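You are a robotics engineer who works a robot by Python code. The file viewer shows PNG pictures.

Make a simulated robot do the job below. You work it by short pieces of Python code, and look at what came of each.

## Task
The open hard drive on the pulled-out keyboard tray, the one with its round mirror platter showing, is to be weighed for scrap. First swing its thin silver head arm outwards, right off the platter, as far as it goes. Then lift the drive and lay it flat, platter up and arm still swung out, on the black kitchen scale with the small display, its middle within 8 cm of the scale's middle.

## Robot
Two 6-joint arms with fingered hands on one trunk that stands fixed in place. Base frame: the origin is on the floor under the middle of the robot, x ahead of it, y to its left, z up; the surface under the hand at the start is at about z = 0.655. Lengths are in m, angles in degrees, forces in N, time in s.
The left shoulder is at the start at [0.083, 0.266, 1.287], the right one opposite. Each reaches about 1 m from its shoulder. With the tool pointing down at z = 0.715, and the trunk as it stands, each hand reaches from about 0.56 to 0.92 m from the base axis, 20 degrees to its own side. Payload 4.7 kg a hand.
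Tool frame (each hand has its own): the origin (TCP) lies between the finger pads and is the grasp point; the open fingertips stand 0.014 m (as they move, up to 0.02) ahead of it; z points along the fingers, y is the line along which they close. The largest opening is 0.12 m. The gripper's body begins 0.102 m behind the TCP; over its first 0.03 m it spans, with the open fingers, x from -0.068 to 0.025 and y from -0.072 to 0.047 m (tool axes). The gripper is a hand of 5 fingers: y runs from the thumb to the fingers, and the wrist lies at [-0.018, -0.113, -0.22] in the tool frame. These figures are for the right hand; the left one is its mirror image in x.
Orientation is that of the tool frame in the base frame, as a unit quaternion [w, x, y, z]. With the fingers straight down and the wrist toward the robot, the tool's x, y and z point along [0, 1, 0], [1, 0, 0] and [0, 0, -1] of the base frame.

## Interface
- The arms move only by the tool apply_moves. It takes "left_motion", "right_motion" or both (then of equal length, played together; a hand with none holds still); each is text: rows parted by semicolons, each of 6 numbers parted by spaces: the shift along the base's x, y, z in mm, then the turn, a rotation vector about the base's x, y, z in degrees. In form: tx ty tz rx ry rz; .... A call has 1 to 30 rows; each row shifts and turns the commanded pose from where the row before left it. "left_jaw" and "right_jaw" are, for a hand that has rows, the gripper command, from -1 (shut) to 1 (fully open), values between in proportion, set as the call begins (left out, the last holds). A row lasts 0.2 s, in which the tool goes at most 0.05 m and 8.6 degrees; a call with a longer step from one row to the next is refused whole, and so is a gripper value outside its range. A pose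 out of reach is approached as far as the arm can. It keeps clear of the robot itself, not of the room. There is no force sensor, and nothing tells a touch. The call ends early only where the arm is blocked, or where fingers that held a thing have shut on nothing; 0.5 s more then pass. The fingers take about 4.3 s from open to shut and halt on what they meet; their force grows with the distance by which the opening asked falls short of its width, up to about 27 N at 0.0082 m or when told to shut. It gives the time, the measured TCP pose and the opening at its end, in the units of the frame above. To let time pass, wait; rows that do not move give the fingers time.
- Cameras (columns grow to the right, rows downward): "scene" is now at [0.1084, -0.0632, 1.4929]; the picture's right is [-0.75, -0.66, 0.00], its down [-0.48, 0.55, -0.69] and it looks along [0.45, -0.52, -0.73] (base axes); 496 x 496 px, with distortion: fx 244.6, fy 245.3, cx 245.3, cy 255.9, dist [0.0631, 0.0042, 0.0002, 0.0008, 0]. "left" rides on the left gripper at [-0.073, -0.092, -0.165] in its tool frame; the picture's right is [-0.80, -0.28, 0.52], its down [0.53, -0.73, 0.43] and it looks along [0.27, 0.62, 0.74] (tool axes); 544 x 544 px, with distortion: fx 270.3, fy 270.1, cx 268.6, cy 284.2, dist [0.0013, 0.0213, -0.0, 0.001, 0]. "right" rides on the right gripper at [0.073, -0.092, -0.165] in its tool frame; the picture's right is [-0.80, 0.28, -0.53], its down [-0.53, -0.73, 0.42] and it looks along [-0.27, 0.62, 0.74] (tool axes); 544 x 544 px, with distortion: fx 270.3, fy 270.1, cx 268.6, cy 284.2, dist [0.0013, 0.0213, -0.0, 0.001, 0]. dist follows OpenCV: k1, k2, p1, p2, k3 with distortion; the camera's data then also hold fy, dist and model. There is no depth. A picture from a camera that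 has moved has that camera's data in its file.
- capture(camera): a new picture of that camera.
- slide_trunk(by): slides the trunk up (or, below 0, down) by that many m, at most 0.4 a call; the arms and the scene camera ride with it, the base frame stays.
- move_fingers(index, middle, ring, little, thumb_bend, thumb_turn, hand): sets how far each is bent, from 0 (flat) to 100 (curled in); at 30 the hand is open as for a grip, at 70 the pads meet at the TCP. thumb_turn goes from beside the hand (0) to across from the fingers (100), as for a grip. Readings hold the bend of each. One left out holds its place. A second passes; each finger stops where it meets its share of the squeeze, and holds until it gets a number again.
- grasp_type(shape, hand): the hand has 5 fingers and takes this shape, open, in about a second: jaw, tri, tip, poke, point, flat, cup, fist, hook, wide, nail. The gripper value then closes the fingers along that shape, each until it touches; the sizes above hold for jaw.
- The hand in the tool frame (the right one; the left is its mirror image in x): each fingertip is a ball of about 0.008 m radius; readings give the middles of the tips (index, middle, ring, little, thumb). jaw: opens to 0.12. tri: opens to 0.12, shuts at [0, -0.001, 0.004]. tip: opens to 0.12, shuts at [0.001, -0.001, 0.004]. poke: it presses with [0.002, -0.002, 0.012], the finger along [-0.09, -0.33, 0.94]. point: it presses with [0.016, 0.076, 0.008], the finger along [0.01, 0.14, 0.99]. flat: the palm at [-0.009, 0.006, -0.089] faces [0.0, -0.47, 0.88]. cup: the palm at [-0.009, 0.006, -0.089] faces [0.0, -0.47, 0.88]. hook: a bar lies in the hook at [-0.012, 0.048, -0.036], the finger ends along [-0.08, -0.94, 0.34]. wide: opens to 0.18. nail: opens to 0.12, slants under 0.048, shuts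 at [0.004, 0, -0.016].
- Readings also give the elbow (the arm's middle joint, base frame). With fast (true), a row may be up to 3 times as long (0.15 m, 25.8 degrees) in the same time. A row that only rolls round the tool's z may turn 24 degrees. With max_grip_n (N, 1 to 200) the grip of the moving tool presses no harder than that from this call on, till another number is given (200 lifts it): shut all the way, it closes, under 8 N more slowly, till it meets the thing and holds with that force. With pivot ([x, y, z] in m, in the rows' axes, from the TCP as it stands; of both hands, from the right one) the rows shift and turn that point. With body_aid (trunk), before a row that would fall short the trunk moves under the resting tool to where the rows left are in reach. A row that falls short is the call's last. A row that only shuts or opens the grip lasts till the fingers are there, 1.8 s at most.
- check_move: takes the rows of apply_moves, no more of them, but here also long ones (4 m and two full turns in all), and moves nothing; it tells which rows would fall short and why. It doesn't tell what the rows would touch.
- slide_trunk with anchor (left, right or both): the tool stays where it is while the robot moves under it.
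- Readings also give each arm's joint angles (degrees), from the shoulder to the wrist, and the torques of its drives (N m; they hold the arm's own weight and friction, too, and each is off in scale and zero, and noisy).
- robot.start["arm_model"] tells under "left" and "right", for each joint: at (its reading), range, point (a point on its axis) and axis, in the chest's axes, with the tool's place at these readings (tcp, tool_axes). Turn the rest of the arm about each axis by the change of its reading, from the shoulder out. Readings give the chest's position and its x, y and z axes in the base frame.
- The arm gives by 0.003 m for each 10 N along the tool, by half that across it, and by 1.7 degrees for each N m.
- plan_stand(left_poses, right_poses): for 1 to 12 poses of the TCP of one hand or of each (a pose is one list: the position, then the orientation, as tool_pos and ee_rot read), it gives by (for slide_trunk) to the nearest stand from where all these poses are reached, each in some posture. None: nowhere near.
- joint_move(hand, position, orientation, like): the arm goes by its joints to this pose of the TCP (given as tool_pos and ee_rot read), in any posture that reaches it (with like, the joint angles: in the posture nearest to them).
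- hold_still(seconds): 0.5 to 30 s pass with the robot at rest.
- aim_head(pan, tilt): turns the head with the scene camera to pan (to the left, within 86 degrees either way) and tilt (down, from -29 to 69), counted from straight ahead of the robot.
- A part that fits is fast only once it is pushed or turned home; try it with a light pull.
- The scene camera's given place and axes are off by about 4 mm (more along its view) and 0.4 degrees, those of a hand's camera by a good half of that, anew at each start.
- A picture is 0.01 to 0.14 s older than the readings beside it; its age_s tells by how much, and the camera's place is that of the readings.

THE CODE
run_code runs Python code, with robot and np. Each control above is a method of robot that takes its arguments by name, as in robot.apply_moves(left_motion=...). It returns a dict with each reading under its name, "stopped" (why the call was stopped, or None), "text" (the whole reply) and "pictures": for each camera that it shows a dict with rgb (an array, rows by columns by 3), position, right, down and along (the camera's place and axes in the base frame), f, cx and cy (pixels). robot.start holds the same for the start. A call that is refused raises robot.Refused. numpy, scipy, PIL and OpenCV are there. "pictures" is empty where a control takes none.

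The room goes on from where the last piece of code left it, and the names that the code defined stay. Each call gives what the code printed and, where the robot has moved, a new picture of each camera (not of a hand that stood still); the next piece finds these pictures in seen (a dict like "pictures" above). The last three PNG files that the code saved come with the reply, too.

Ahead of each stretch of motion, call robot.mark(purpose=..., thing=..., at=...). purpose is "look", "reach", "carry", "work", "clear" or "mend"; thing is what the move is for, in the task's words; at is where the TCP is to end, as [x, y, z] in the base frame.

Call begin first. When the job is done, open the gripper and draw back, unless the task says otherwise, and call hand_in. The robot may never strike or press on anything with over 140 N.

Request:
begin()

```text
The code runs in /workdir/runs/start0.
time_s: 0.0
left_tool_pos: [0.7285, 0.2654, 0.9432]
left_ee_rot: [-0.001, 0.707, 0.707, 0.0]
left_gripper_width: 0.1197
left_shape: jaw
left_bend: [30.0, 30.0, 30.0, 30.0, 30.0, 97.0]
left_fingertips: [[-0.0072, 0.0681, 0.0042], [0.0133, 0.0681, 0.0049], [0.0331, 0.0695, 0.0], [0.0503, 0.0667, -0.0216], [0.0001, -0.0691, 0.0026]]
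left_joint angles: [35.6, 14.7, 0.0, 99.2, 11.2, -96.2, 11.7]
left_joint torques: [32.08, 8.58, -1.82, 6.85, -0.63, 1.72, 0.15]
left_elbow: [0.3595, 0.3421, 0.9681]
right_tool_pos: [0.4387, -0.5574, 0.9697]
right_ee_rot: [-0.001, 0.707, 0.708, 0.0]
right_gripper_width: 0.1195
right_shape: jaw
right_bend: [30.0, 30.0, 30.0, 30.0, 30.0, 97.0]
right_fingertips: [[0.0068, 0.0682, 0.0039], [-0.0134, 0.068, 0.0054], [-0.0324, 0.0685, 0.0006], [-0.051, 0.0674, -0.0219], [-0.0005, -0.069, 0.0024]]
right_joint angles: [-31.6, 103.9, 0.0, 124.8, 45.2, -29.2, 60.7]
right_joint torques: [6.74, 19.46, -1.82, 0.6, -0.89, 0.63, -0.31]
right_elbow: [0.0724, -0.6822, 1.3772]
trunk travel left (down, up): [-0.76, 0.18]
chest position: [0.005, -0.0018, 1.283]
chest axes: [[1.0, -0.0002, -0.0033], [0.0002, 1.0, 0.0016], [0.0033, -0.0016, 1.0]]
head pan, tilt: [-48.7, 46.4]
at 0 s; pictures: scene, right, left
```

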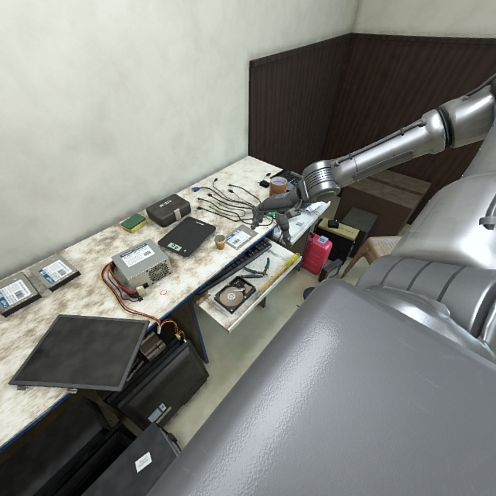

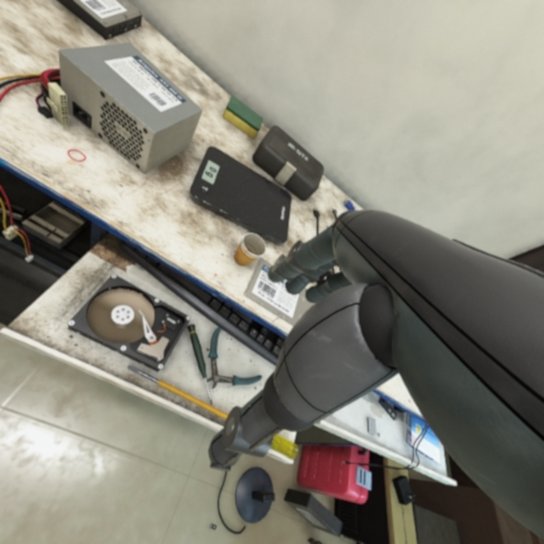

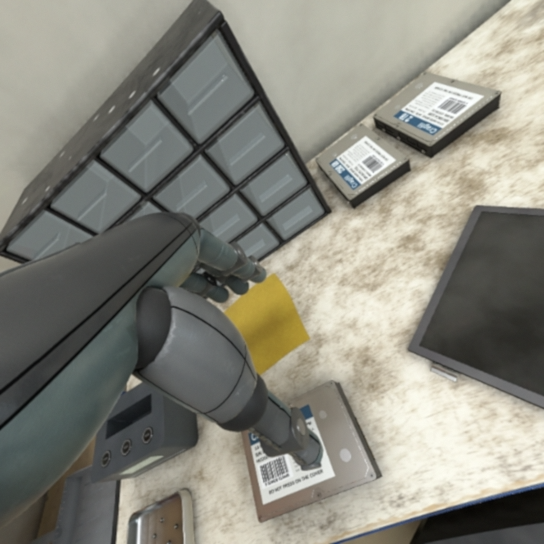

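```python
import cv2
from PIL import Image
S=robot.start
print(S.keys())
for k,p in S['pictures'].items():
    print(k,{a:b for a,b in p.items() if a!='rgb'})
def crop(p,x0,y0,x1,y1,s,name,grid=True):
    im=p['rgb'] if isinstance(p,dict) else p
    c=np.ascontiguousarray(im[y0:y1,x0:x1]).astype(np.uint8)
    c=cv2.resize(c,None,fx=s,fy=s,interpolation=cv2.INTER_CUBIC)
    if grid:
        st=10 if (x1-x0)<200 else 20
        for x in range((x0//st+1)*st,x1,st):
            X=int((x-x0+0.5)*s); cv2.line(c,(X,0),(X,8),(255,255,0),1); cv2.putText(c,str(x),(X-12,20),cv2.FONT_HERSHEY_SIMPLEX,0.4,(255,0,0),1)
        for y in range((y0//st+1)*st,y1,st):
            Y=int((y-y0+0.5)*s); cv2.line(c,(0,Y),(8,Y),(255,255,0),1); cv2.putText(c,str(y),(10,Y+4),cv2.FONT_HERSHEY_SIMPLEX,0.4,(255,0,0),1)
    Image.fromarray(c).save(name)
P0=S['pictures']
crop(P0['right'],55,260,215,400,6,'a.png')
crop(P0['scene'],190,240,310,340,8,'b.png')
crop(P0['right'],170,120,330,280,6,'c.png')
print(S['arm_model'])
```

```text
dict_keys(['stopped', 'text', 'time_s', 'left_tool_pos', 'left_ee_rot', 'left_gripper_width', 'left_shape', 'left_bend', 'left_fingertips', 'left_joint angles', 'left_joint torques', 'left_elbow', 'right_tool_pos', 'right_ee_rot', 'right_gripper_width', 'right_shape', 'right_bend', 'right_fingertips', 'right_joint angles', 'right_joint torques', 'right_elbow', 'trunk travel left (down, up)', 'chest position', 'chest axes', 'head pan, tilt', 'pictures', 'arm_model'])
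scene {'position': array([ 0.1084, -0.0632,  1.4929]), 'right': array([-0.7518, -0.6594,  0.0015]), 'down': array([-0.4796,  0.5452, -0.6876]), 'along': array([ 0.4526, -0.5176, -0.7261]), 'f': 244.6, 'cx': 245.3, 'cy': 255.9, 'fy': 245.3, 'dist': array([0.0631, 0.0042, 0.0002, 0.0008, 0.    ]), 'model': 'radial', 'age_s': 0.021}
right {'position': array([ 0.3468, -0.4853,  1.1349]), 'right': array([ 0.28  , -0.8051,  0.5228]), 'down': array([-0.7333, -0.5308, -0.4249]), 'along': array([ 0.6196, -0.2644, -0.739 ]), 'f': 270.3, 'cx': 268.6, 'cy': 284.2, 'fy': 270.1, 'dist': array([ 0.0013,  0.0213, -0.    ,  0.001 ,  0.    ]), 'model': 'radial', 'age_s': 0.029}
left {'position': array([0.638 , 0.1924, 1.1067]), 'right': array([-0.2796, -0.8039, -0.5249]), 'down': array([-0.7324,  0.5321, -0.4248]), 'along': array([ 0.6207,  0.2657, -0.7376]), 'f': 270.3, 'cx': 268.6, 'cy': 284.2, 'fy': 270.1, 'dist': array([ 0.0013,  0.0213, -0.    ,  0.001 ,  0.    ]), 'model': 'radial', 'age_s': 0.016}
{'left': {'at': [35.55, 14.67, 0.0, 99.19, 11.21, -96.24, 11.71], 'range': [[-66.0, 170.0], [-23.0, 147.0], [0.0, 0.0], [2.0, 144.0], [-164.0, 164.0], [-115.0, 115.0], [-172.0, 172.0]], 'point': [[0.0657, 0.1933, 0.0003], [0.0787, 0.2676, 0.0042], [0.1535, 0.2928, -0.0968], [0.3541, 0.3462, -0.3141], [0.4509, 0.3307, -0.2658], [0.6079, 0.2863, -0.1157], [0.6412, 0.2862, -0.1594]], 'axis': [[0.001, -0.9558, -0.294], [0.8118, -0.171, 0.5584], [0.0, 0.0, 0.0], [-0.0247, -0.9654, -0.2597], [-0.7081, 0.2002, -0.6771], [-0.1613, -0.9795, -0.1209], [-0.6063, 0.0017, 0.7952]], 'slides': [False, False, False, False, False, False, False], 'tcp': [0.7225, 0.268, -0.3353], 'tool_axes': [[0.0, 1.0, -0.0021], [1.0, 0.0, 0.0056], [0.0056, -0.0021, -1.0]]}, 'right': {'at': [-31.61, 103.88, 0.0, 124.79, 45.19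, -29.19, 60.73], 'range': [[-66.0, 170.0], [-23.0, 147.0], [0.0, 0.0], [2.0, 144.0], [-164.0, 164.0], [-115.0, 115.0], [-172.0, 172.0]], 'point': [[0.0657, -0.1893, 0.0008], [0.054, -0.2638, 0.0041], [0.05, -0.3878, 0.036], [0.0684, -0.6821, 0.0945], [0.1583, -0.6665, 0.0344], [0.3176, -0.5724, -0.0877], [0.3509, -0.5724, -0.1315]], 'axis': [[-0.001, -0.9549, 0.297], [-0.8533, 0.1557, 0.4976], [0.0, 0.0, 0.0], [0.5204, 0.1973, 0.8308], [0.7185, 0.4245, -0.551], [0.6941, -0.4879, 0.5293], [0.6057, -0.0015, -0.7957]], 'slides': [False, False, False, False, False, False, False], 'tcp': [0.4321, -0.5549, -0.3075], 'tool_axes': [[-0.0001, 1.0, -0.002], [1.0, 0.0001, 0.0049], [0.0049, -0.002, -1.0]]}}
at 0 s; pictures: a.png, b.png, c.png
```

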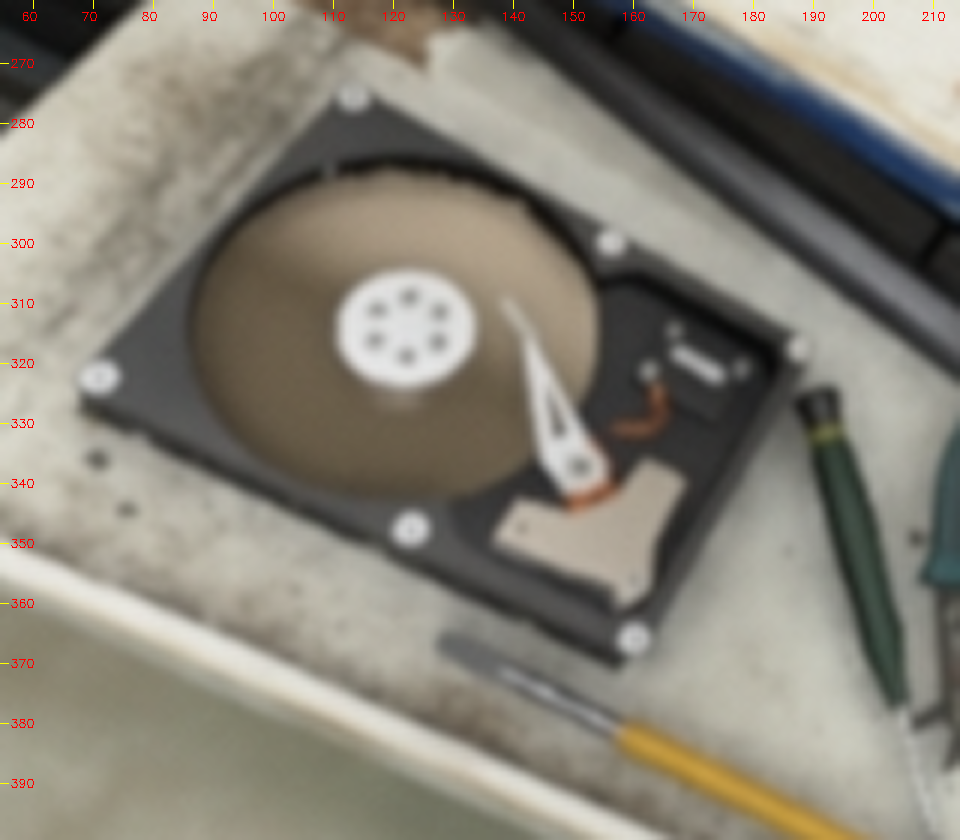

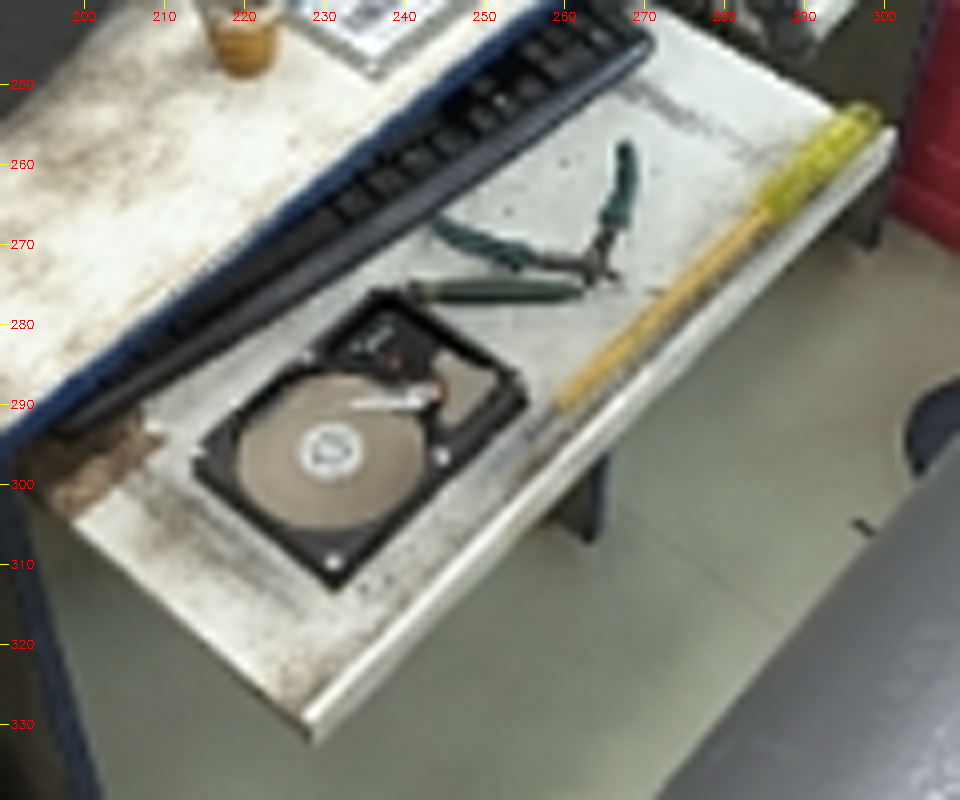

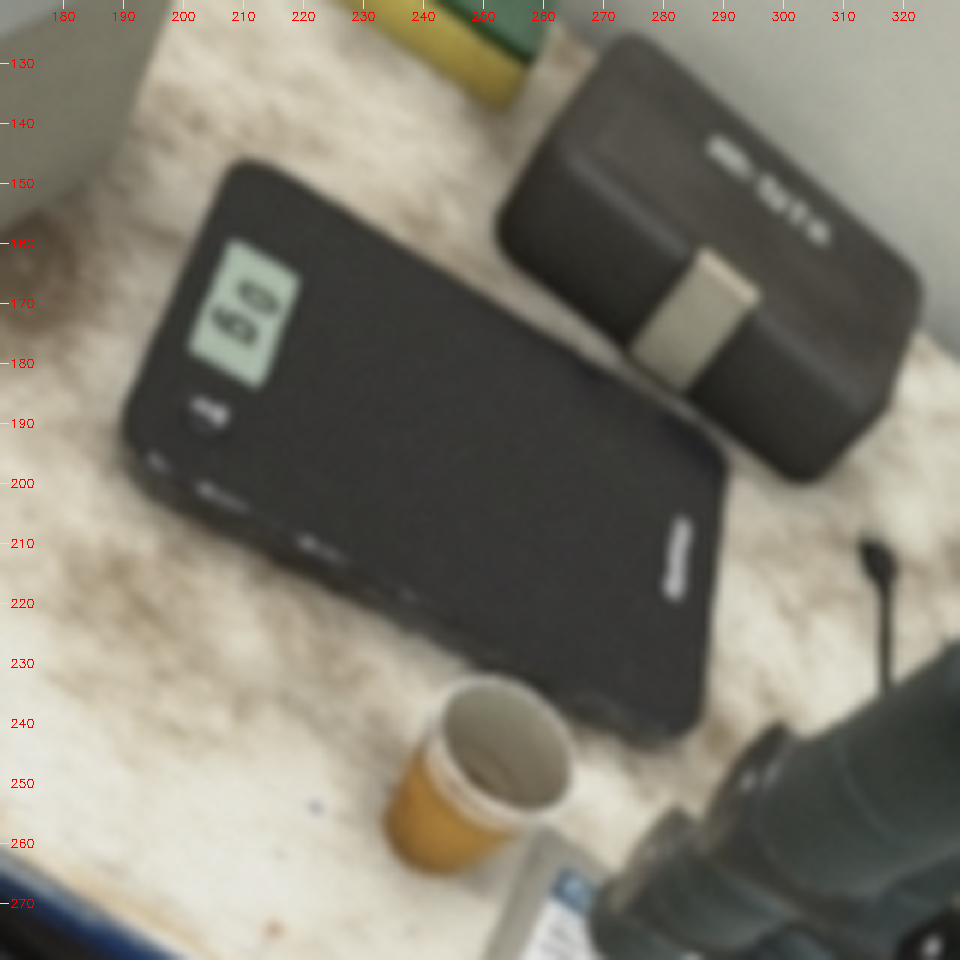

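```python
from scipy.spatial.transform import Rotation as Rot
np.set_printoptions(precision=4,suppress=True)
def K(p): return np.array([[p['f'],0,p['cx']],[0,p.get('fy',p['f']),p['cy']],[0,0,1.]])
def Rc(p): return np.array([p['right'],p['down'],p['along']])
def ray(p,u,v):
    q=cv2.undistortPoints(np.array([[[u,v]]],float),K(p),np.array(p['dist']))[0,0]
    d=Rc(p).T@np.array([q[0],q[1],1]); return np.array(p['position']),d/np.linalg.norm(d)
def onz(p,u,v,z):
    o,d=ray(p,u,v); return o+d*(z-o[2])/d[2]
def proj(p,X):
    X=np.atleast_2d(X); c=(X-p['position'])@Rc(p).T
    return cv2.projectPoints(c.reshape(-1,1,3),np.zeros(3),np.zeros(3),K(p),np.array(p['dist']))[0].reshape(-1,2)
def tri(*obs):
    A=np.zeros((3,3));b=np.zeros(3);rs=[]
    for p,u,v in obs:
        o,d=ray(p,u,v);M=np.eye(3)-np.outer(d,d);A+=M;b+=M@o;rs.append((o,M))
    X=np.linalg.solve(A,b); return X,[round(float(np.linalg.norm(M@(X-o))),4) for o,M in rs]
def ortho(p,z,x0,x1,y0,y1,res,name,step=0.02):
    # up = +x, left = +y
    xs=np.arange(x1,x0,-res);ys=np.arange(y1,y0,-res)
    XX,YY=np.meshgrid(xs,ys,indexing='ij')
    P=np.stack([XX,YY,np.full_like(XX,z)],-1).reshape(-1,3)
    c=(P-p['position'])@Rc(p).T
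    a=c[:,0]/c[:,2];b=c[:,1]/c[:,2];r2=a*a+b*b;k1,k2,p1,p2,k3=p['dist']
    f=1+k1*r2+k2*r2*r2
    u=(a*f+2*p1*a*b+p2*(r2+2*a*a))*p['f']+p['cx'];v=(b*f+p1*(r2+2*b*b)+2*p2*a*b)*p['fy']+p['cy']
    im=cv2.remap(np.ascontiguousarray(p['rgb']).astype(np.uint8),u.reshape(XX.shape).astype(np.float32),v.reshape(XX.shape).astype(np.float32),cv2.INTER_CUBIC)
    for x in np.arange(np.ceil(x0/step)*step,x1,step):
        Y=int((x1-x)/res);cv2.putText(im,'%.2f'%x,(2,Y+4),0,0.4,(255,0,0),1)
        for y in np.arange(np.ceil(y0/step)*step,y1,step):
            cv2.drawMarker(im,(int((y1-y)/res),Y),(0,255,255),cv2.MARKER_CROSS,5,1)
    for y in np.arange(np.ceil(y0/step)*step,y1,step):
        cv2.putText(im,'%.2f'%y,(int((y1-y)/res)-20,12),0,0.4,(255,0,0),1)
    if name: Image.fromarray(im).save(name)
    return im
r,s=P0['right'],P0['scene']
for n,a,b in [('hub',(122,314),(230.8,295.7)),('s1',(71,322.3),(231,309.7)),('s2',(123,347.5),(244.7,296.5)),('s3',(160,365.8),(253.3,286)),('s5',(156.3,299.8),(228,284)),('s4',(113.3,275.7),(214.5,295)),('piv',(151,337.3),(242,289.3)),('tip',(138,309),(232.7,290.2)),('traycorner',(2,331),(228,329.7)),('cuprim',(253,244),(219.5,238.5)),('disp',(210,171.5),(174,246))]:
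    print(n,tri((r,*a),(s,*b)))
crop(s,140,190,260,280,8,'b.png')
```

```text
hub (array([ 0.5094, -0.4377,  0.6894]), [0.0013, 0.0013])
s1 (array([ 0.4653, -0.3923,  0.6919]), [0.0009, 0.0009])
s2 (array([ 0.464 , -0.4676,  0.6957]), [0.0006, 0.0006])
s3 (array([ 0.465 , -0.5247,  0.7025]), [0.0036, 0.0036])
s5 (array([ 0.5537, -0.4675,  0.6964]), [0.0008, 0.0008])
s4 (array([ 0.5536, -0.3938,  0.699 ]), [0.0018, 0.0018])
piv (array([ 0.5003, -0.493 ,  0.6825]), [0.0011, 0.0011])
tip (array([ 0.5183, -0.4541,  0.7043]), [0.0026, 0.0026])
traycorner (array([ 0.4266, -0.3352,  0.6711]), [0.0011, 0.0011])
cuprim (array([ 0.6723, -0.5489,  0.8149]), [0.0018, 0.0018])
disp (array([ 0.8081, -0.4165,  0.7791]), [0.0037, 0.0037])
at 0 s; pictures: b.png
```

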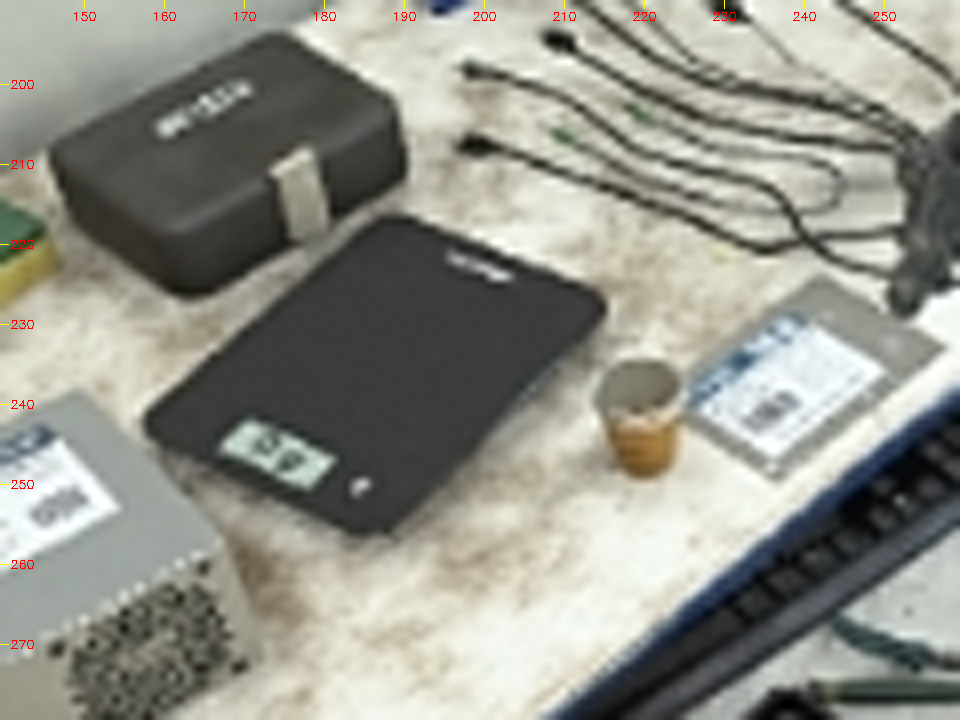

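```python
ortho(r,0.683,0.40,0.66,-0.62,-0.32,0.0003,'a.png')
ortho(r,0.78,0.58,0.98,-0.72,-0.28,0.0005,'b.png',0.04)
ortho(s,0.78,0.58,0.98,-0.72,-0.28,0.0005,'c.png',0.04)
for z in (0.68,0.69):
  print([onz(r,*a,z)[:2] for a in [(122,314),(71,322.3),(123,347.5),(160,365.8),(187.5,317.5),(156.3,299.8),(113.3,275.7),(151,337.3),(138,309)]])
for n,a,b in [('disp',(210,171.5),(174,246.2)),('btn',(204.5,188),(184.5,250)),('logo',(282.5,212.5),(199.5,222.7))]:
    print(n,tri((r,*a),(s,*b)))
```

```text
[array([ 0.5115, -0.437 ]), array([ 0.4676, -0.3901]), array([ 0.4676, -0.4672]), array([ 0.4675, -0.528 ]), array([ 0.5603, -0.5276]), array([ 0.5606, -0.467 ]), array([ 0.5605, -0.3902]), array([ 0.5   , -0.4933]), array([ 0.5309, -0.4518])]
[array([ 0.5079, -0.4381]), array([ 0.4649, -0.3922]), array([ 0.465 , -0.4676]), array([ 0.4648, -0.5271]), array([ 0.5556, -0.5267]), array([ 0.5559, -0.4674]), array([ 0.5558, -0.3923]), array([ 0.4967, -0.4931]), array([ 0.5268, -0.4526])]
disp (array([ 0.8083, -0.4163,  0.7785]), [0.0033, 0.0033])
btn (array([ 0.7543, -0.4285,  0.783 ]), [0.0033, 0.0033])
logo (array([ 0.8414, -0.5848,  0.7817]), [0.004, 0.004])
at 0 s; pictures: a.png, b.png, c.png
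```

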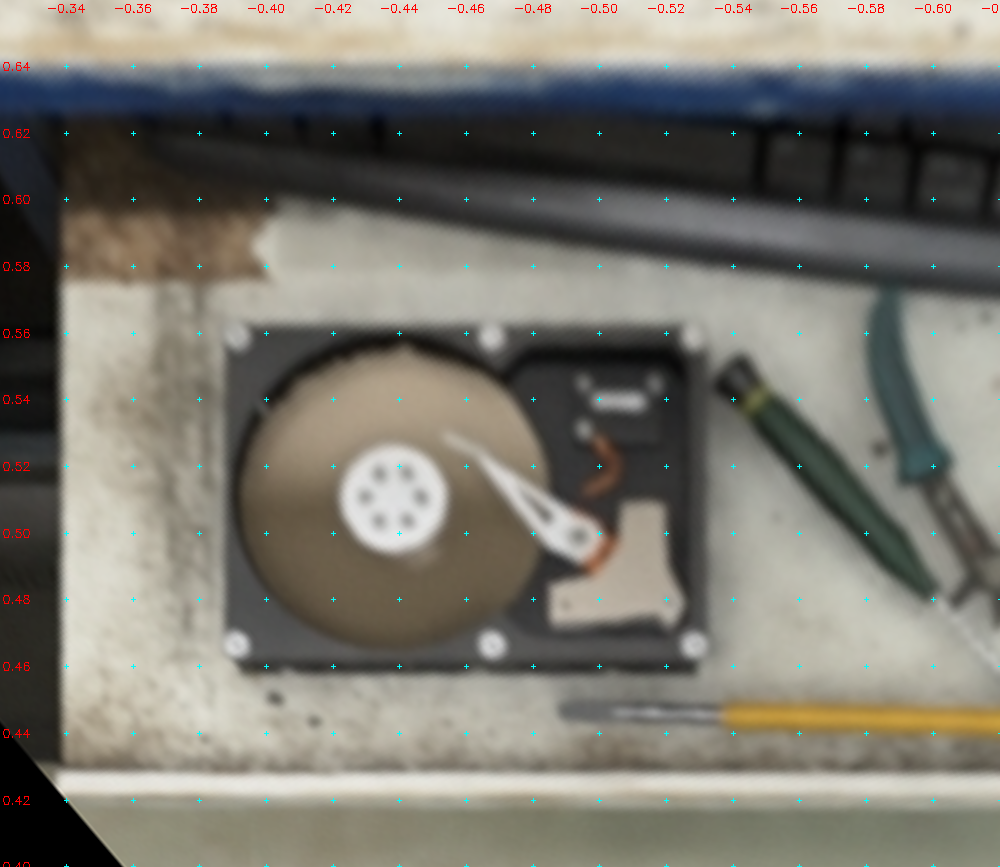

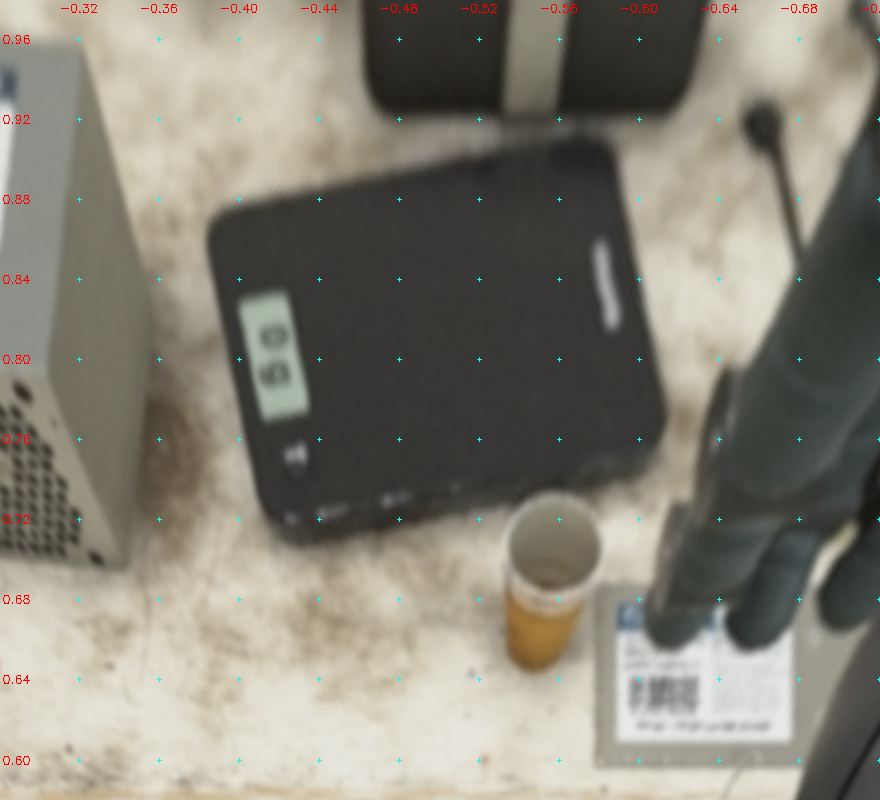

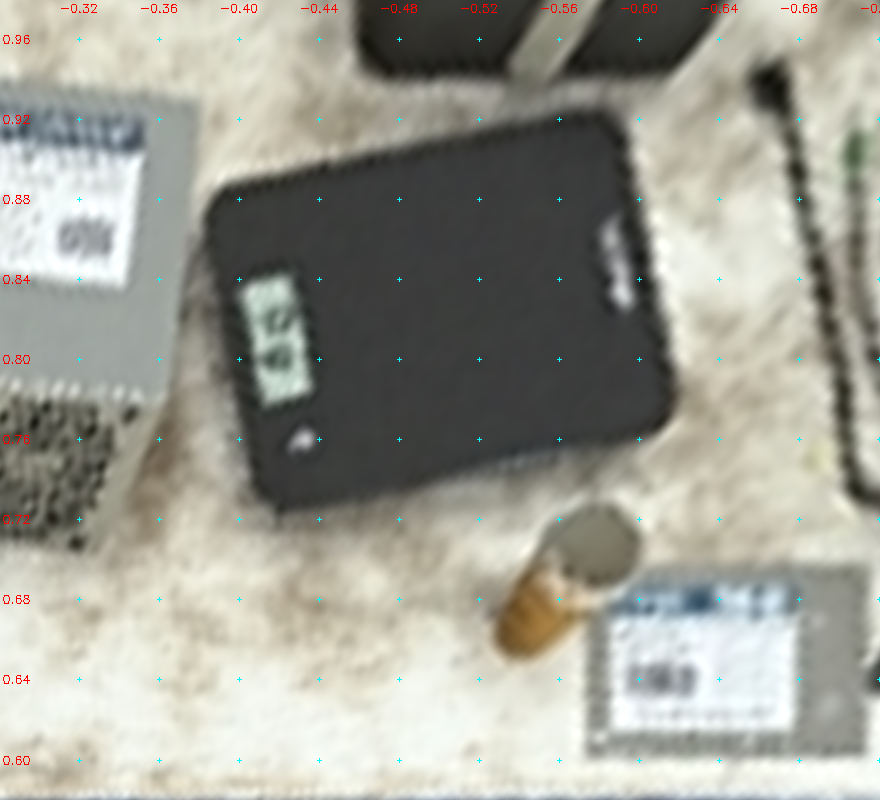

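```python
crop(s,140,270,200,320,14,'a.png')
crop(r,50,130,110,180,14,'b.png')
print(tri((r,77,155.5),(s,163.5,292.5)))
for m in ["64 92 -220 0 0 0; 0 0 -60 0 0 0; 30 -20 0 0 0 0; -20 20 -25 0 0 0; -30 0 200 0 0 0; 330 -30 0 0 0 0; 0 0 -75 0 0 10"]:
    print(robot.check_move(right_motion=m)['text'])
```

```text
(array([ 0.6668, -0.2563,  0.7589]), [0.0007, 0.0007])
every row is in reach
right fingertips at the last pose, as now bent (base frame): [[0.875, -0.477, 0.789], [0.879, -0.497, 0.788], [0.883, -0.516, 0.793], [0.885, -0.534, 0.815], [0.742, -0.508, 0.79]]
at 0 s; pictures: scene, a.png, b.png
```

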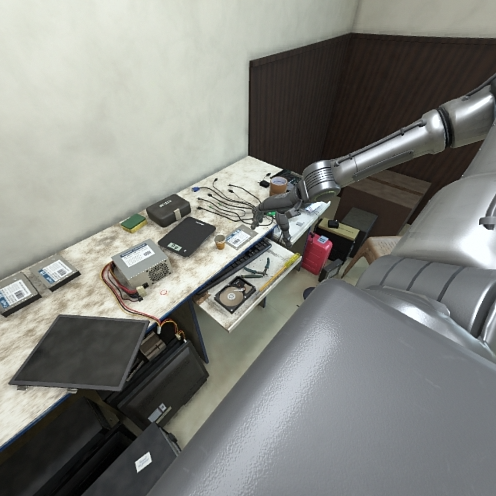

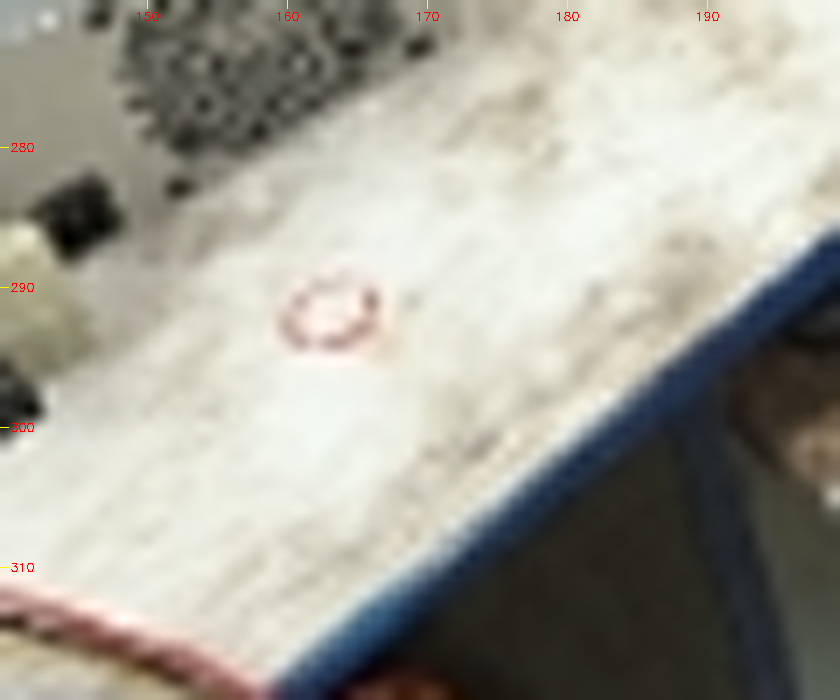

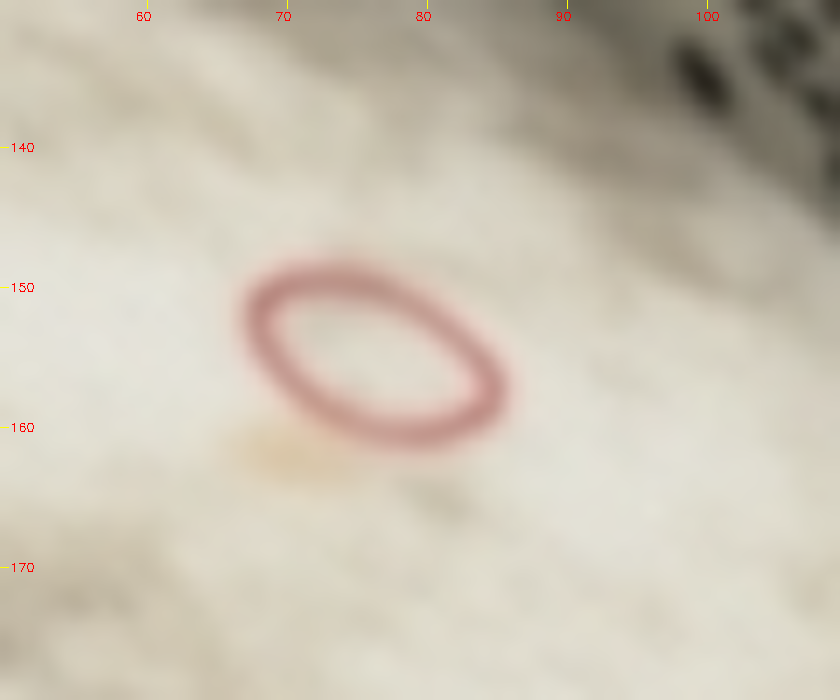

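```python
def q2R(q): return Rot.from_quat([q[1],q[2],q[3],q[0]])
cmd_p=np.array(S['right_tool_pos']);cmd_R=q2R(S['right_ee_rot'])
R0=Rot.from_matrix(np.array([[0,1,0],[1,0,0],[0,0,-1.]]).T)
def rows_from(ps,Rs):
    rows=[];p=cmd_p.copy();R=cmd_R
    for a,b in zip(ps,Rs):
        d=(np.array(a)-p)*1000;w=(b*R.inv()).as_rotvec(degrees=True)
        rows.append(' '.join('%.3f'%v for v in list(d)+list(w)));p=np.array(a);R=b
    return '; '.join(rows)
def show(o):
    print('stopped',o['stopped'],'t',o['time_s'])
    for k in ['right_tool_pos','right_ee_rot','right_gripper_width','right_bend','right_fingertips','right_joint angles','right_joint torques','chest position']: print(' ',k,o.get(k))
def play(ps,Rs,**kw):
    global cmd_p,cmd_R,last
    o=robot.apply_moves(right_motion=rows_from(ps,Rs),**kw)
    cmd_p=np.array(ps[-1],float);cmd_R=Rs[-1];last=o
    if o['stopped']: print(o['text'])
    show(o);return o
def line(p,R=None,n=8):
    R=cmd_R if R is None else R
    w=(R*cmd_R.inv()).as_rotvec();ts=[(1-np.cos(np.pi*(i+1)/n))/2 for i in range(n)]
    return [cmd_p+(np.array(p)-cmd_p)*t for t in ts],[Rot.from_rotvec(w*t)*cmd_R for t in ts]
robot.mark(purpose="reach",thing="thin silver head arm of the open hard drive",at=[0.503,-0.467,0.69])
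o=robot.grasp_type(shape='poke',hand='right');show(o)
o=play(*line([0.495,-0.47,0.76],R0,9))
P1=o['pictures'];print(P1.keys())
```

```text
stopped None t 1.6
  right_tool_pos [0.4387, -0.5576, 0.97]
  right_ee_rot [-0.001, 0.707, 0.708, 0.0]
  right_gripper_width 0.0
  right_bend [67.0, 90.0, 92.0, 93.0, 100.0, 95.0]
  right_fingertips [[0.0017, 0.0077, 0.0059], [-0.011, -0.0038, -0.0499], [-0.0301, -0.0092, -0.0599], [-0.0449, -0.0102, -0.067], [0.0113, 0.0011, -0.0447]]
  right_joint angles [-31.8, 104.2, 0.0, 124.7, 45.1, -28.9, 61.1]
  right_joint torques [7.42, 18.7, -1.8, 0.55, -0.78, 0.46, -0.42]
  chest position [0.0049, -0.0018, 1.283]
stopped None t 4.9
  right_tool_pos [0.4921, -0.4698, 0.7629]
  right_ee_rot [-0.002, 0.707, 0.708, 0.0]
  right_gripper_width 0.0
  right_bend [71.0, 93.0, 95.0, 96.0, 100.0, 100.0]
  right_fingertips [[0.0023, -0.0008, 0.0036], [-0.0106, -0.004, -0.0559], [-0.0297, -0.0076, -0.0652], [-0.0438, -0.0108, -0.0732], [0.0063, -0.0046, -0.0487]]
  right_joint angles [-6.6, 38.8, 0.0, 112.1, 31.6, -64.6, 13.0]
  right_joint torques [6.99, 15.86, -1.66, 8.13, -0.67, 1.04, -0.25]
  chest position [0.0037, -0.0011, 1.2823]
dict_keys([])
at 5 s; pictures: scene, right
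```

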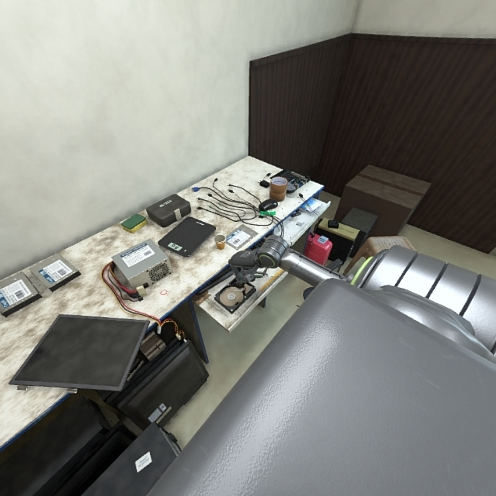

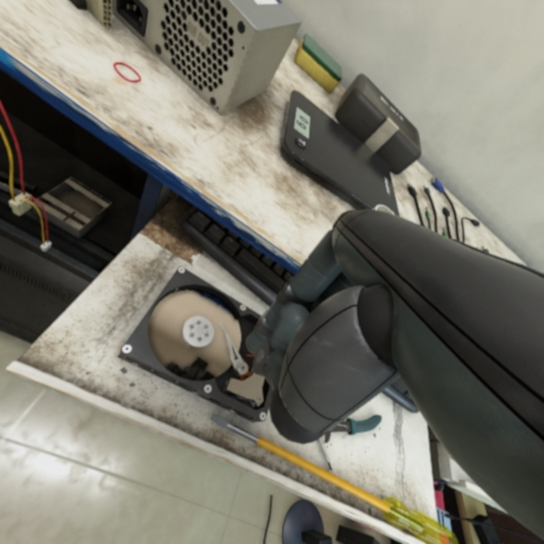

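```python
r1=seen['right'];print({a:b for a,b in r1.items() if a!='rgb'})
o=robot.capture(camera='right');show(o);r1=o['pictures']['right'];print(r1['position'])
crop(r1,110,255,280,425,6,'a.png')
ortho(r1,0.683,0.40,0.66,-0.62,-0.32,0.0003,'b.png')
```

```text
{'position': array([ 0.4005, -0.3986,  0.9286]), 'right': array([ 0.2805, -0.8055,  0.522 ]), 'down': array([-0.7331, -0.5308, -0.4251]), 'along': array([ 0.6195, -0.2635, -0.7394]), 'f': 270.3, 'cx': 268.6, 'cy': 284.2, 'fy': 270.1, 'dist': array([ 0.0013,  0.0213, -0.    ,  0.001 ,  0.    ]), 'model': 'radial', 'age_s': 0.035}
Traceback (most recent call last):
  File "code6", line 3, in <module>
    o=robot.capture(camera='right');show(o);r1=o['pictures']['right'];print(r1['position'])
                                    ~~~~^^^
  File "code5", line 12, in show
    print('stopped',o['stopped'],'t',o['time_s'])
                                     ~^^^^^^^^^^
KeyError: 'time_s'
at 5 s; pictures: none, as the robot has not moved
```

```python
print(o.keys(),o['text'])
r1=o['pictures']['right'];print(r1['position'])
crop(r1,110,255,280,425,6,'a.png')
ortho(r1,0.683,0.40,0.66,-0.62,-0.32,0.0003,'b.png')
```

```text
dict_keys(['stopped', 'text', 'taken', 'pictures']) taken
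[ 0.4005 -0.3986  0.9286]
at 5 s; pictures: a.png, b.png
```

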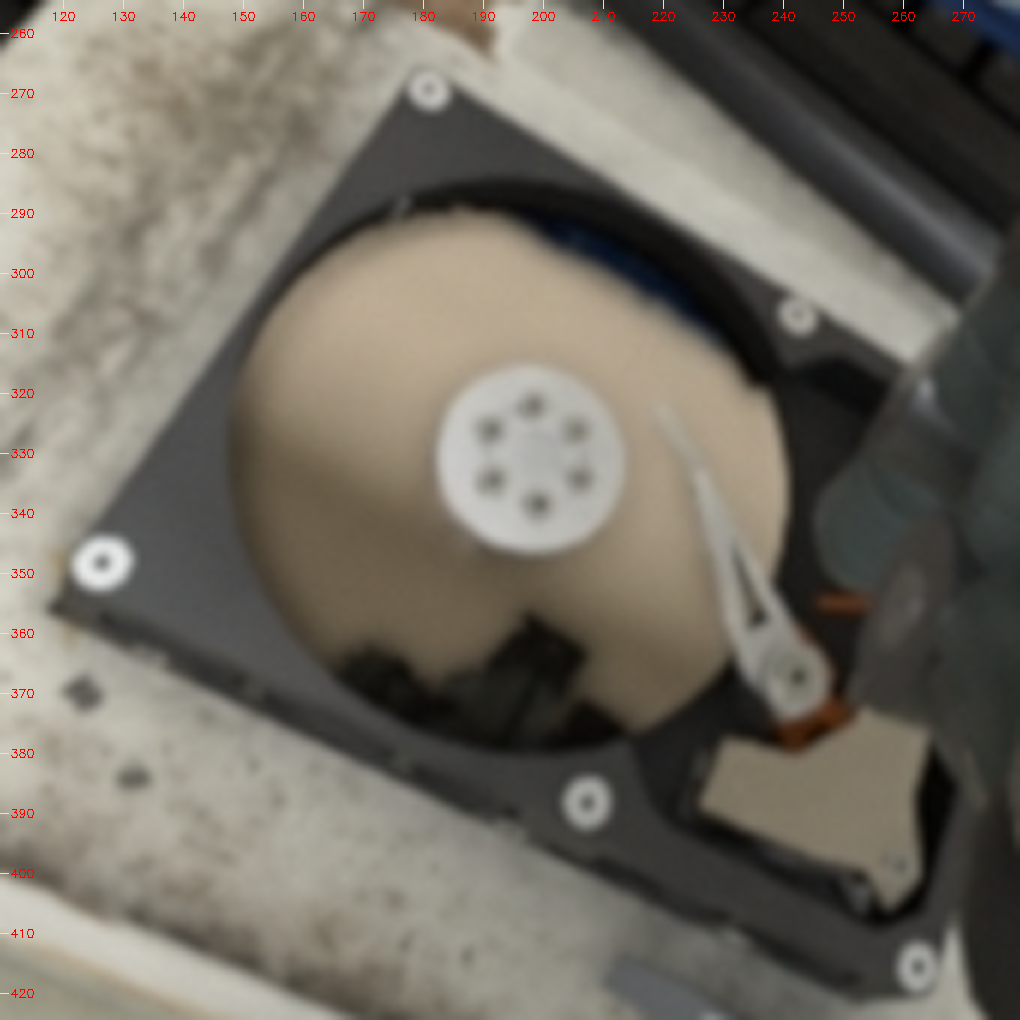

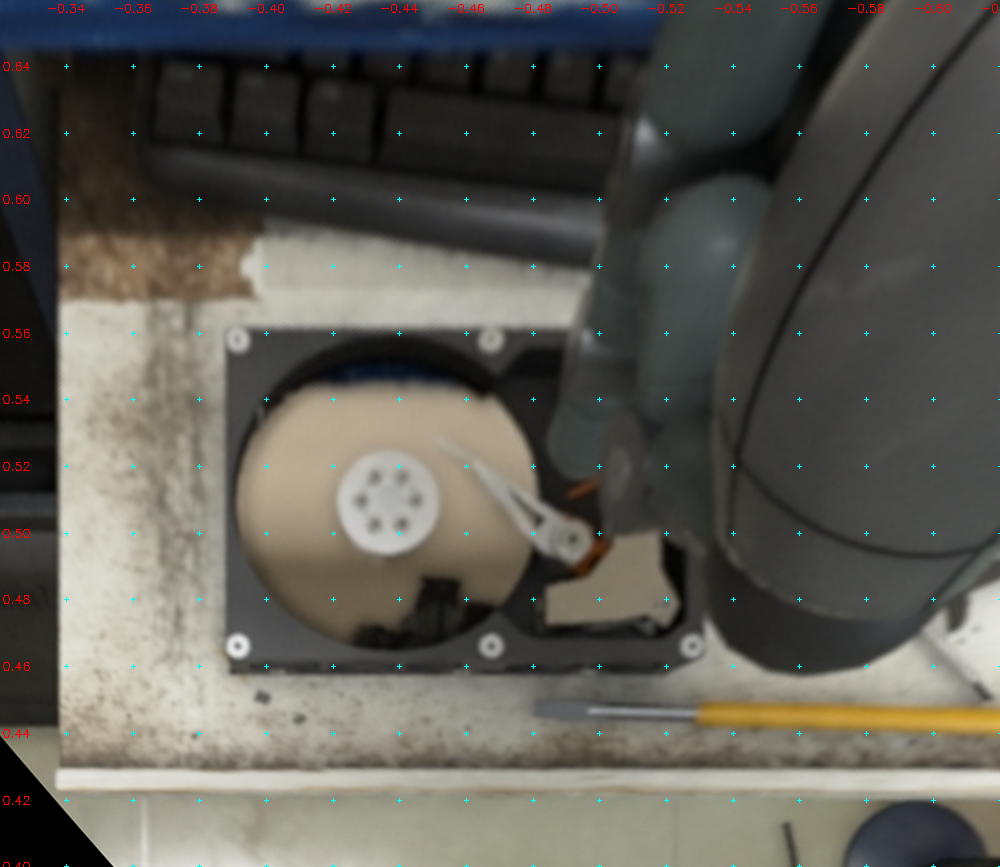

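```python
def cap(n=4):
    ps=[robot.capture(camera='right')['pictures']['right'] for i in range(n)]
    p=dict(ps[0]);p['rgb']=np.mean([q['rgb'].astype(float) for q in ps],0).round().astype(np.uint8);return p
r1=cap()
def A(X,Y): return (55+X/6-0.5,260+Y/6-0.5)
def B(X,Y): return (110+X/6-0.5,255+Y/6-0.5)
pairs={'s1':(A(99,377),B(102,563)),'s2':(A(411,528),B(587,803)),'s3':(A(633,638),B(917,967)),'s4':(A(353,97),B(429,89)),'s5':(A(611,242),B(798,315)),
'h1':(A(409,297),B(533,405)),'h2':(A(440,312),B(576,430)),'h3':(A(439,342),B(580,479)),'h4':(A(407,357),B(538,504)),'h5':(A(375,341),B(492,480)),'h6':(A(377,310),B(490,430)),
'piv':(A(580,467),B(797,677)),'tip':(A(502,297),B(660,405)),'hole':(A(560,430),B(756,614)),'mag1':(A(494,541),B(698,805)),'mag2':(A(517,500),B(723,739)),'spot1':(A(97,459),B(83,693)),'spot2':(A(127,510),B(133,778))}
for k,(a,b) in pairs.items(): print(k,tri((r,*a),(r1,*b)))
print(tri((r,77,155.3),(r1,127,72)))
print('disp',tri((r,210.2,171.8),(r1,302.5,123)), 'btn',tri((r,204.5,188),(r1,301.5,142)))
crop(r1,270,70,430,230,6,'a.png')
crop(r1,205,310,275,390,13,'b.png')
```

```text
s1 (array([ 0.4659, -0.3912,  0.6855]), [0.0002, 0.0002])
s2 (array([ 0.4666, -0.4673,  0.6827]), [0.0003, 0.0003])
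s3 (array([ 0.4667, -0.5279,  0.6822]), [0.0002, 0.0002])
s4 (array([ 0.5595, -0.3909,  0.6817]), [0.0004, 0.0004])
s5 (array([ 0.5592, -0.4673,  0.6822]), [0.0003, 0.0003])
h1 (array([ 0.5198, -0.433 ,  0.6776]), [0.0001, 0.0001])
h2 (array([ 0.5204, -0.4414,  0.6765]), [0.0003, 0.0003])
h3 (array([ 0.5132, -0.4458,  0.6765]), [0.0003, 0.0003])
h4 (array([ 0.5061, -0.4416,  0.6759]), [0.0002, 0.0002])
h5 (array([ 0.5056, -0.433 ,  0.6768]), [0.0002, 0.0002])
h6 (array([ 0.5127, -0.4288,  0.6773]), [0.0003, 0.0003])
piv (array([ 0.5007, -0.4936,  0.6775]), [0.0002, 0.0002])
tip (array([ 0.5312, -0.4521,  0.6785]), [0.0004, 0.0004])
hole (array([ 0.5084, -0.484 ,  0.6738]), [0.0001, 0.0001])
mag1 (array([ 0.4746, -0.4856,  0.6771]), [0.0002, 0.0002])
mag2 (array([ 0.4852, -0.4847,  0.6793]), [0.0002, 0.0002])
spot1 (array([ 0.4551, -0.3985,  0.6631]), [0.0001, 0.0001])
spot2 (array([ 0.4484, -0.4107,  0.6606]), [0.0, 0.0])
(array([ 0.6737, -0.2509,  0.7502]), [0.0, 0.0])
disp (array([ 0.8134, -0.4159,  0.7695]), [0.0011, 0.0011]) btn (array([ 0.7627, -0.4268,  0.771 ]), [0.0006, 0.0006])
at 5 s; pictures: a.png, b.png
```

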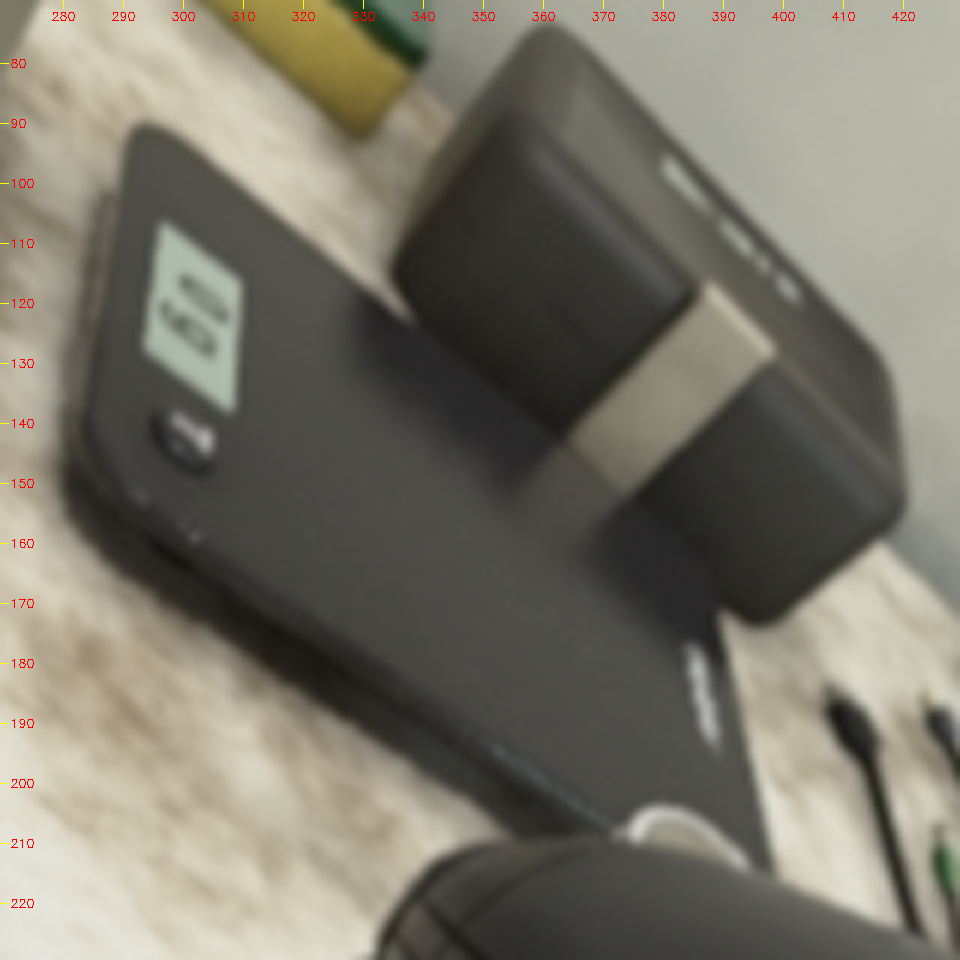

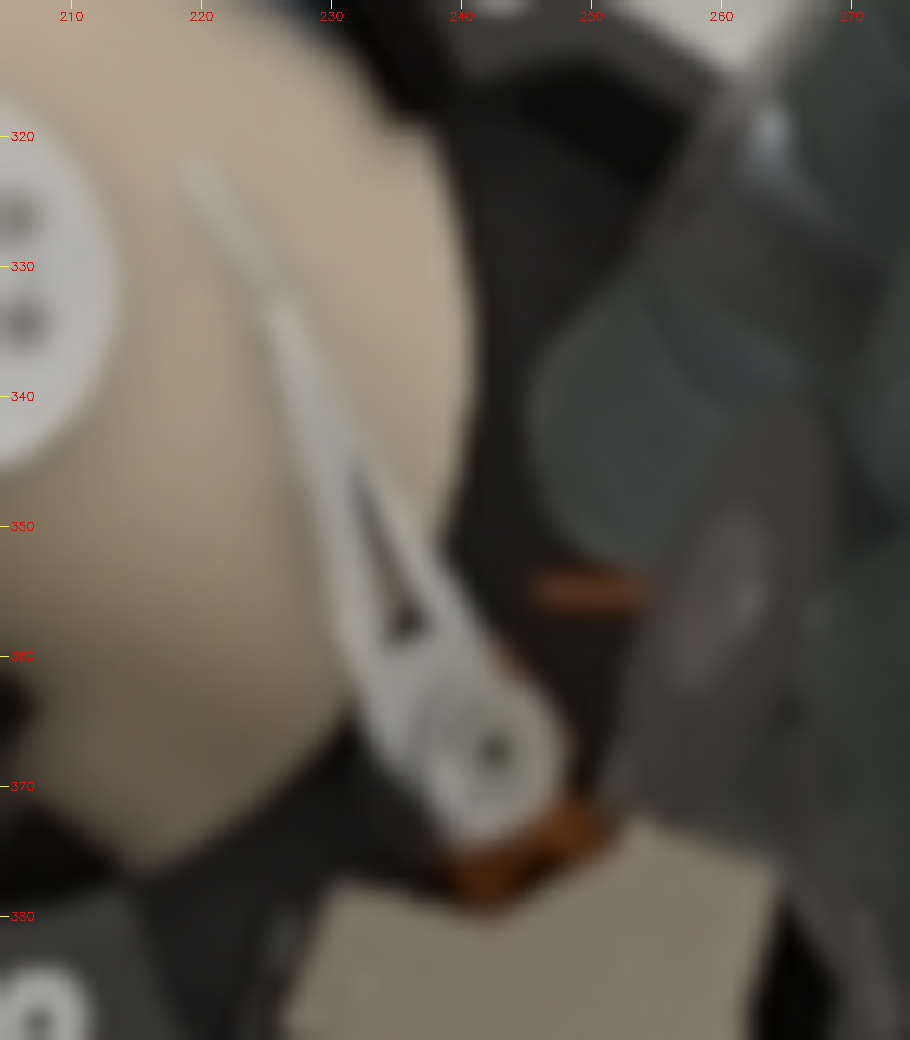

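```python
from scipy.ndimage import map_coordinates
from scipy.optimize import least_squares
hub=np.array([0.51295,-0.43727])
def samp(p,uv,ch=None):
    g=p['rgb'].astype(float).mean(2) if ch is None else p['rgb'][...,ch].astype(float)
    return map_coordinates(g,[uv[:,1],uv[:,0]],order=3)
def edges(p,angs,z=0.672):
    out=[]
    for a in angs:
        rr=np.linspace(0.042,0.053,111);d=np.array([np.cos(np.radians(a)),np.sin(np.radians(a))])
        X=np.c_[hub+rr[:,None]*d,np.full(len(rr),z)];uv=proj(p,X);g=samp(p,uv)
        m=(g[:15].mean()+g[-15:].mean())/2;i=np.argmax(g<m);out.append(uv[i]);print(a,round(rr[i],4),int(g[:15].mean()),int(g[-15:].mean()),end=' | ')
    print();return out
e0=edges(r,[-50,-60,-70,-80,-110,-120,-125]);e1=edges(r1,[-50,-60,-70,-80,-110,-120,-125])
def res(x): return [np.linalg.norm(onz(p,*uv,x[0])[:2]-hub)-x[1] for p,e in ((r,e0),(r1,e1)) for uv in e]
f=least_squares(res,[0.672,0.0475]);print(f.x,f.fun)
f=least_squares(lambda x:res([x[0],0.0475]),[0.672]);print(f.x,f.fun)
ims=[np.hstack([ortho(p,z,0.48,0.56,-0.51,-0.43,0.00025,None,0.01) for p in (r,r1)]) for z in (0.672,0.675,0.678)]
Image.fromarray(np.vstack(ims)).save('a.png')
```

```text
-50 0.0481 147 51 | -60 0.0477 144 53 | -70 0.0478 132 53 | -80 0.0474 122 52 | -110 0.047 89 46 | -120 0.0467 89 57 | -125 0.0468 87 56 | 
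-50 0.0482 155 30 | -60 0.0482 156 32 | -70 0.0484 150 31 | -80 0.0481 139 27 | -110 0.0475 97 21 | -120 0.0476 84 27 | -125 0.0475 86 30 | 
[0.674  0.0473] [ 0.0003  0.      0.0003 -0.     -0.     -0.0002 -0.0001 -0.0003 -0.0002
  0.0002 -0.     -0.0001  0.0001  0.0001]
[0.6736] [ 0.0002 -0.0001  0.0001 -0.0002 -0.0003 -0.0005 -0.0004 -0.0002 -0.0002
  0.0001 -0.     -0.0003 -0.     -0.0001]
at 5 s; pictures: a.png
```

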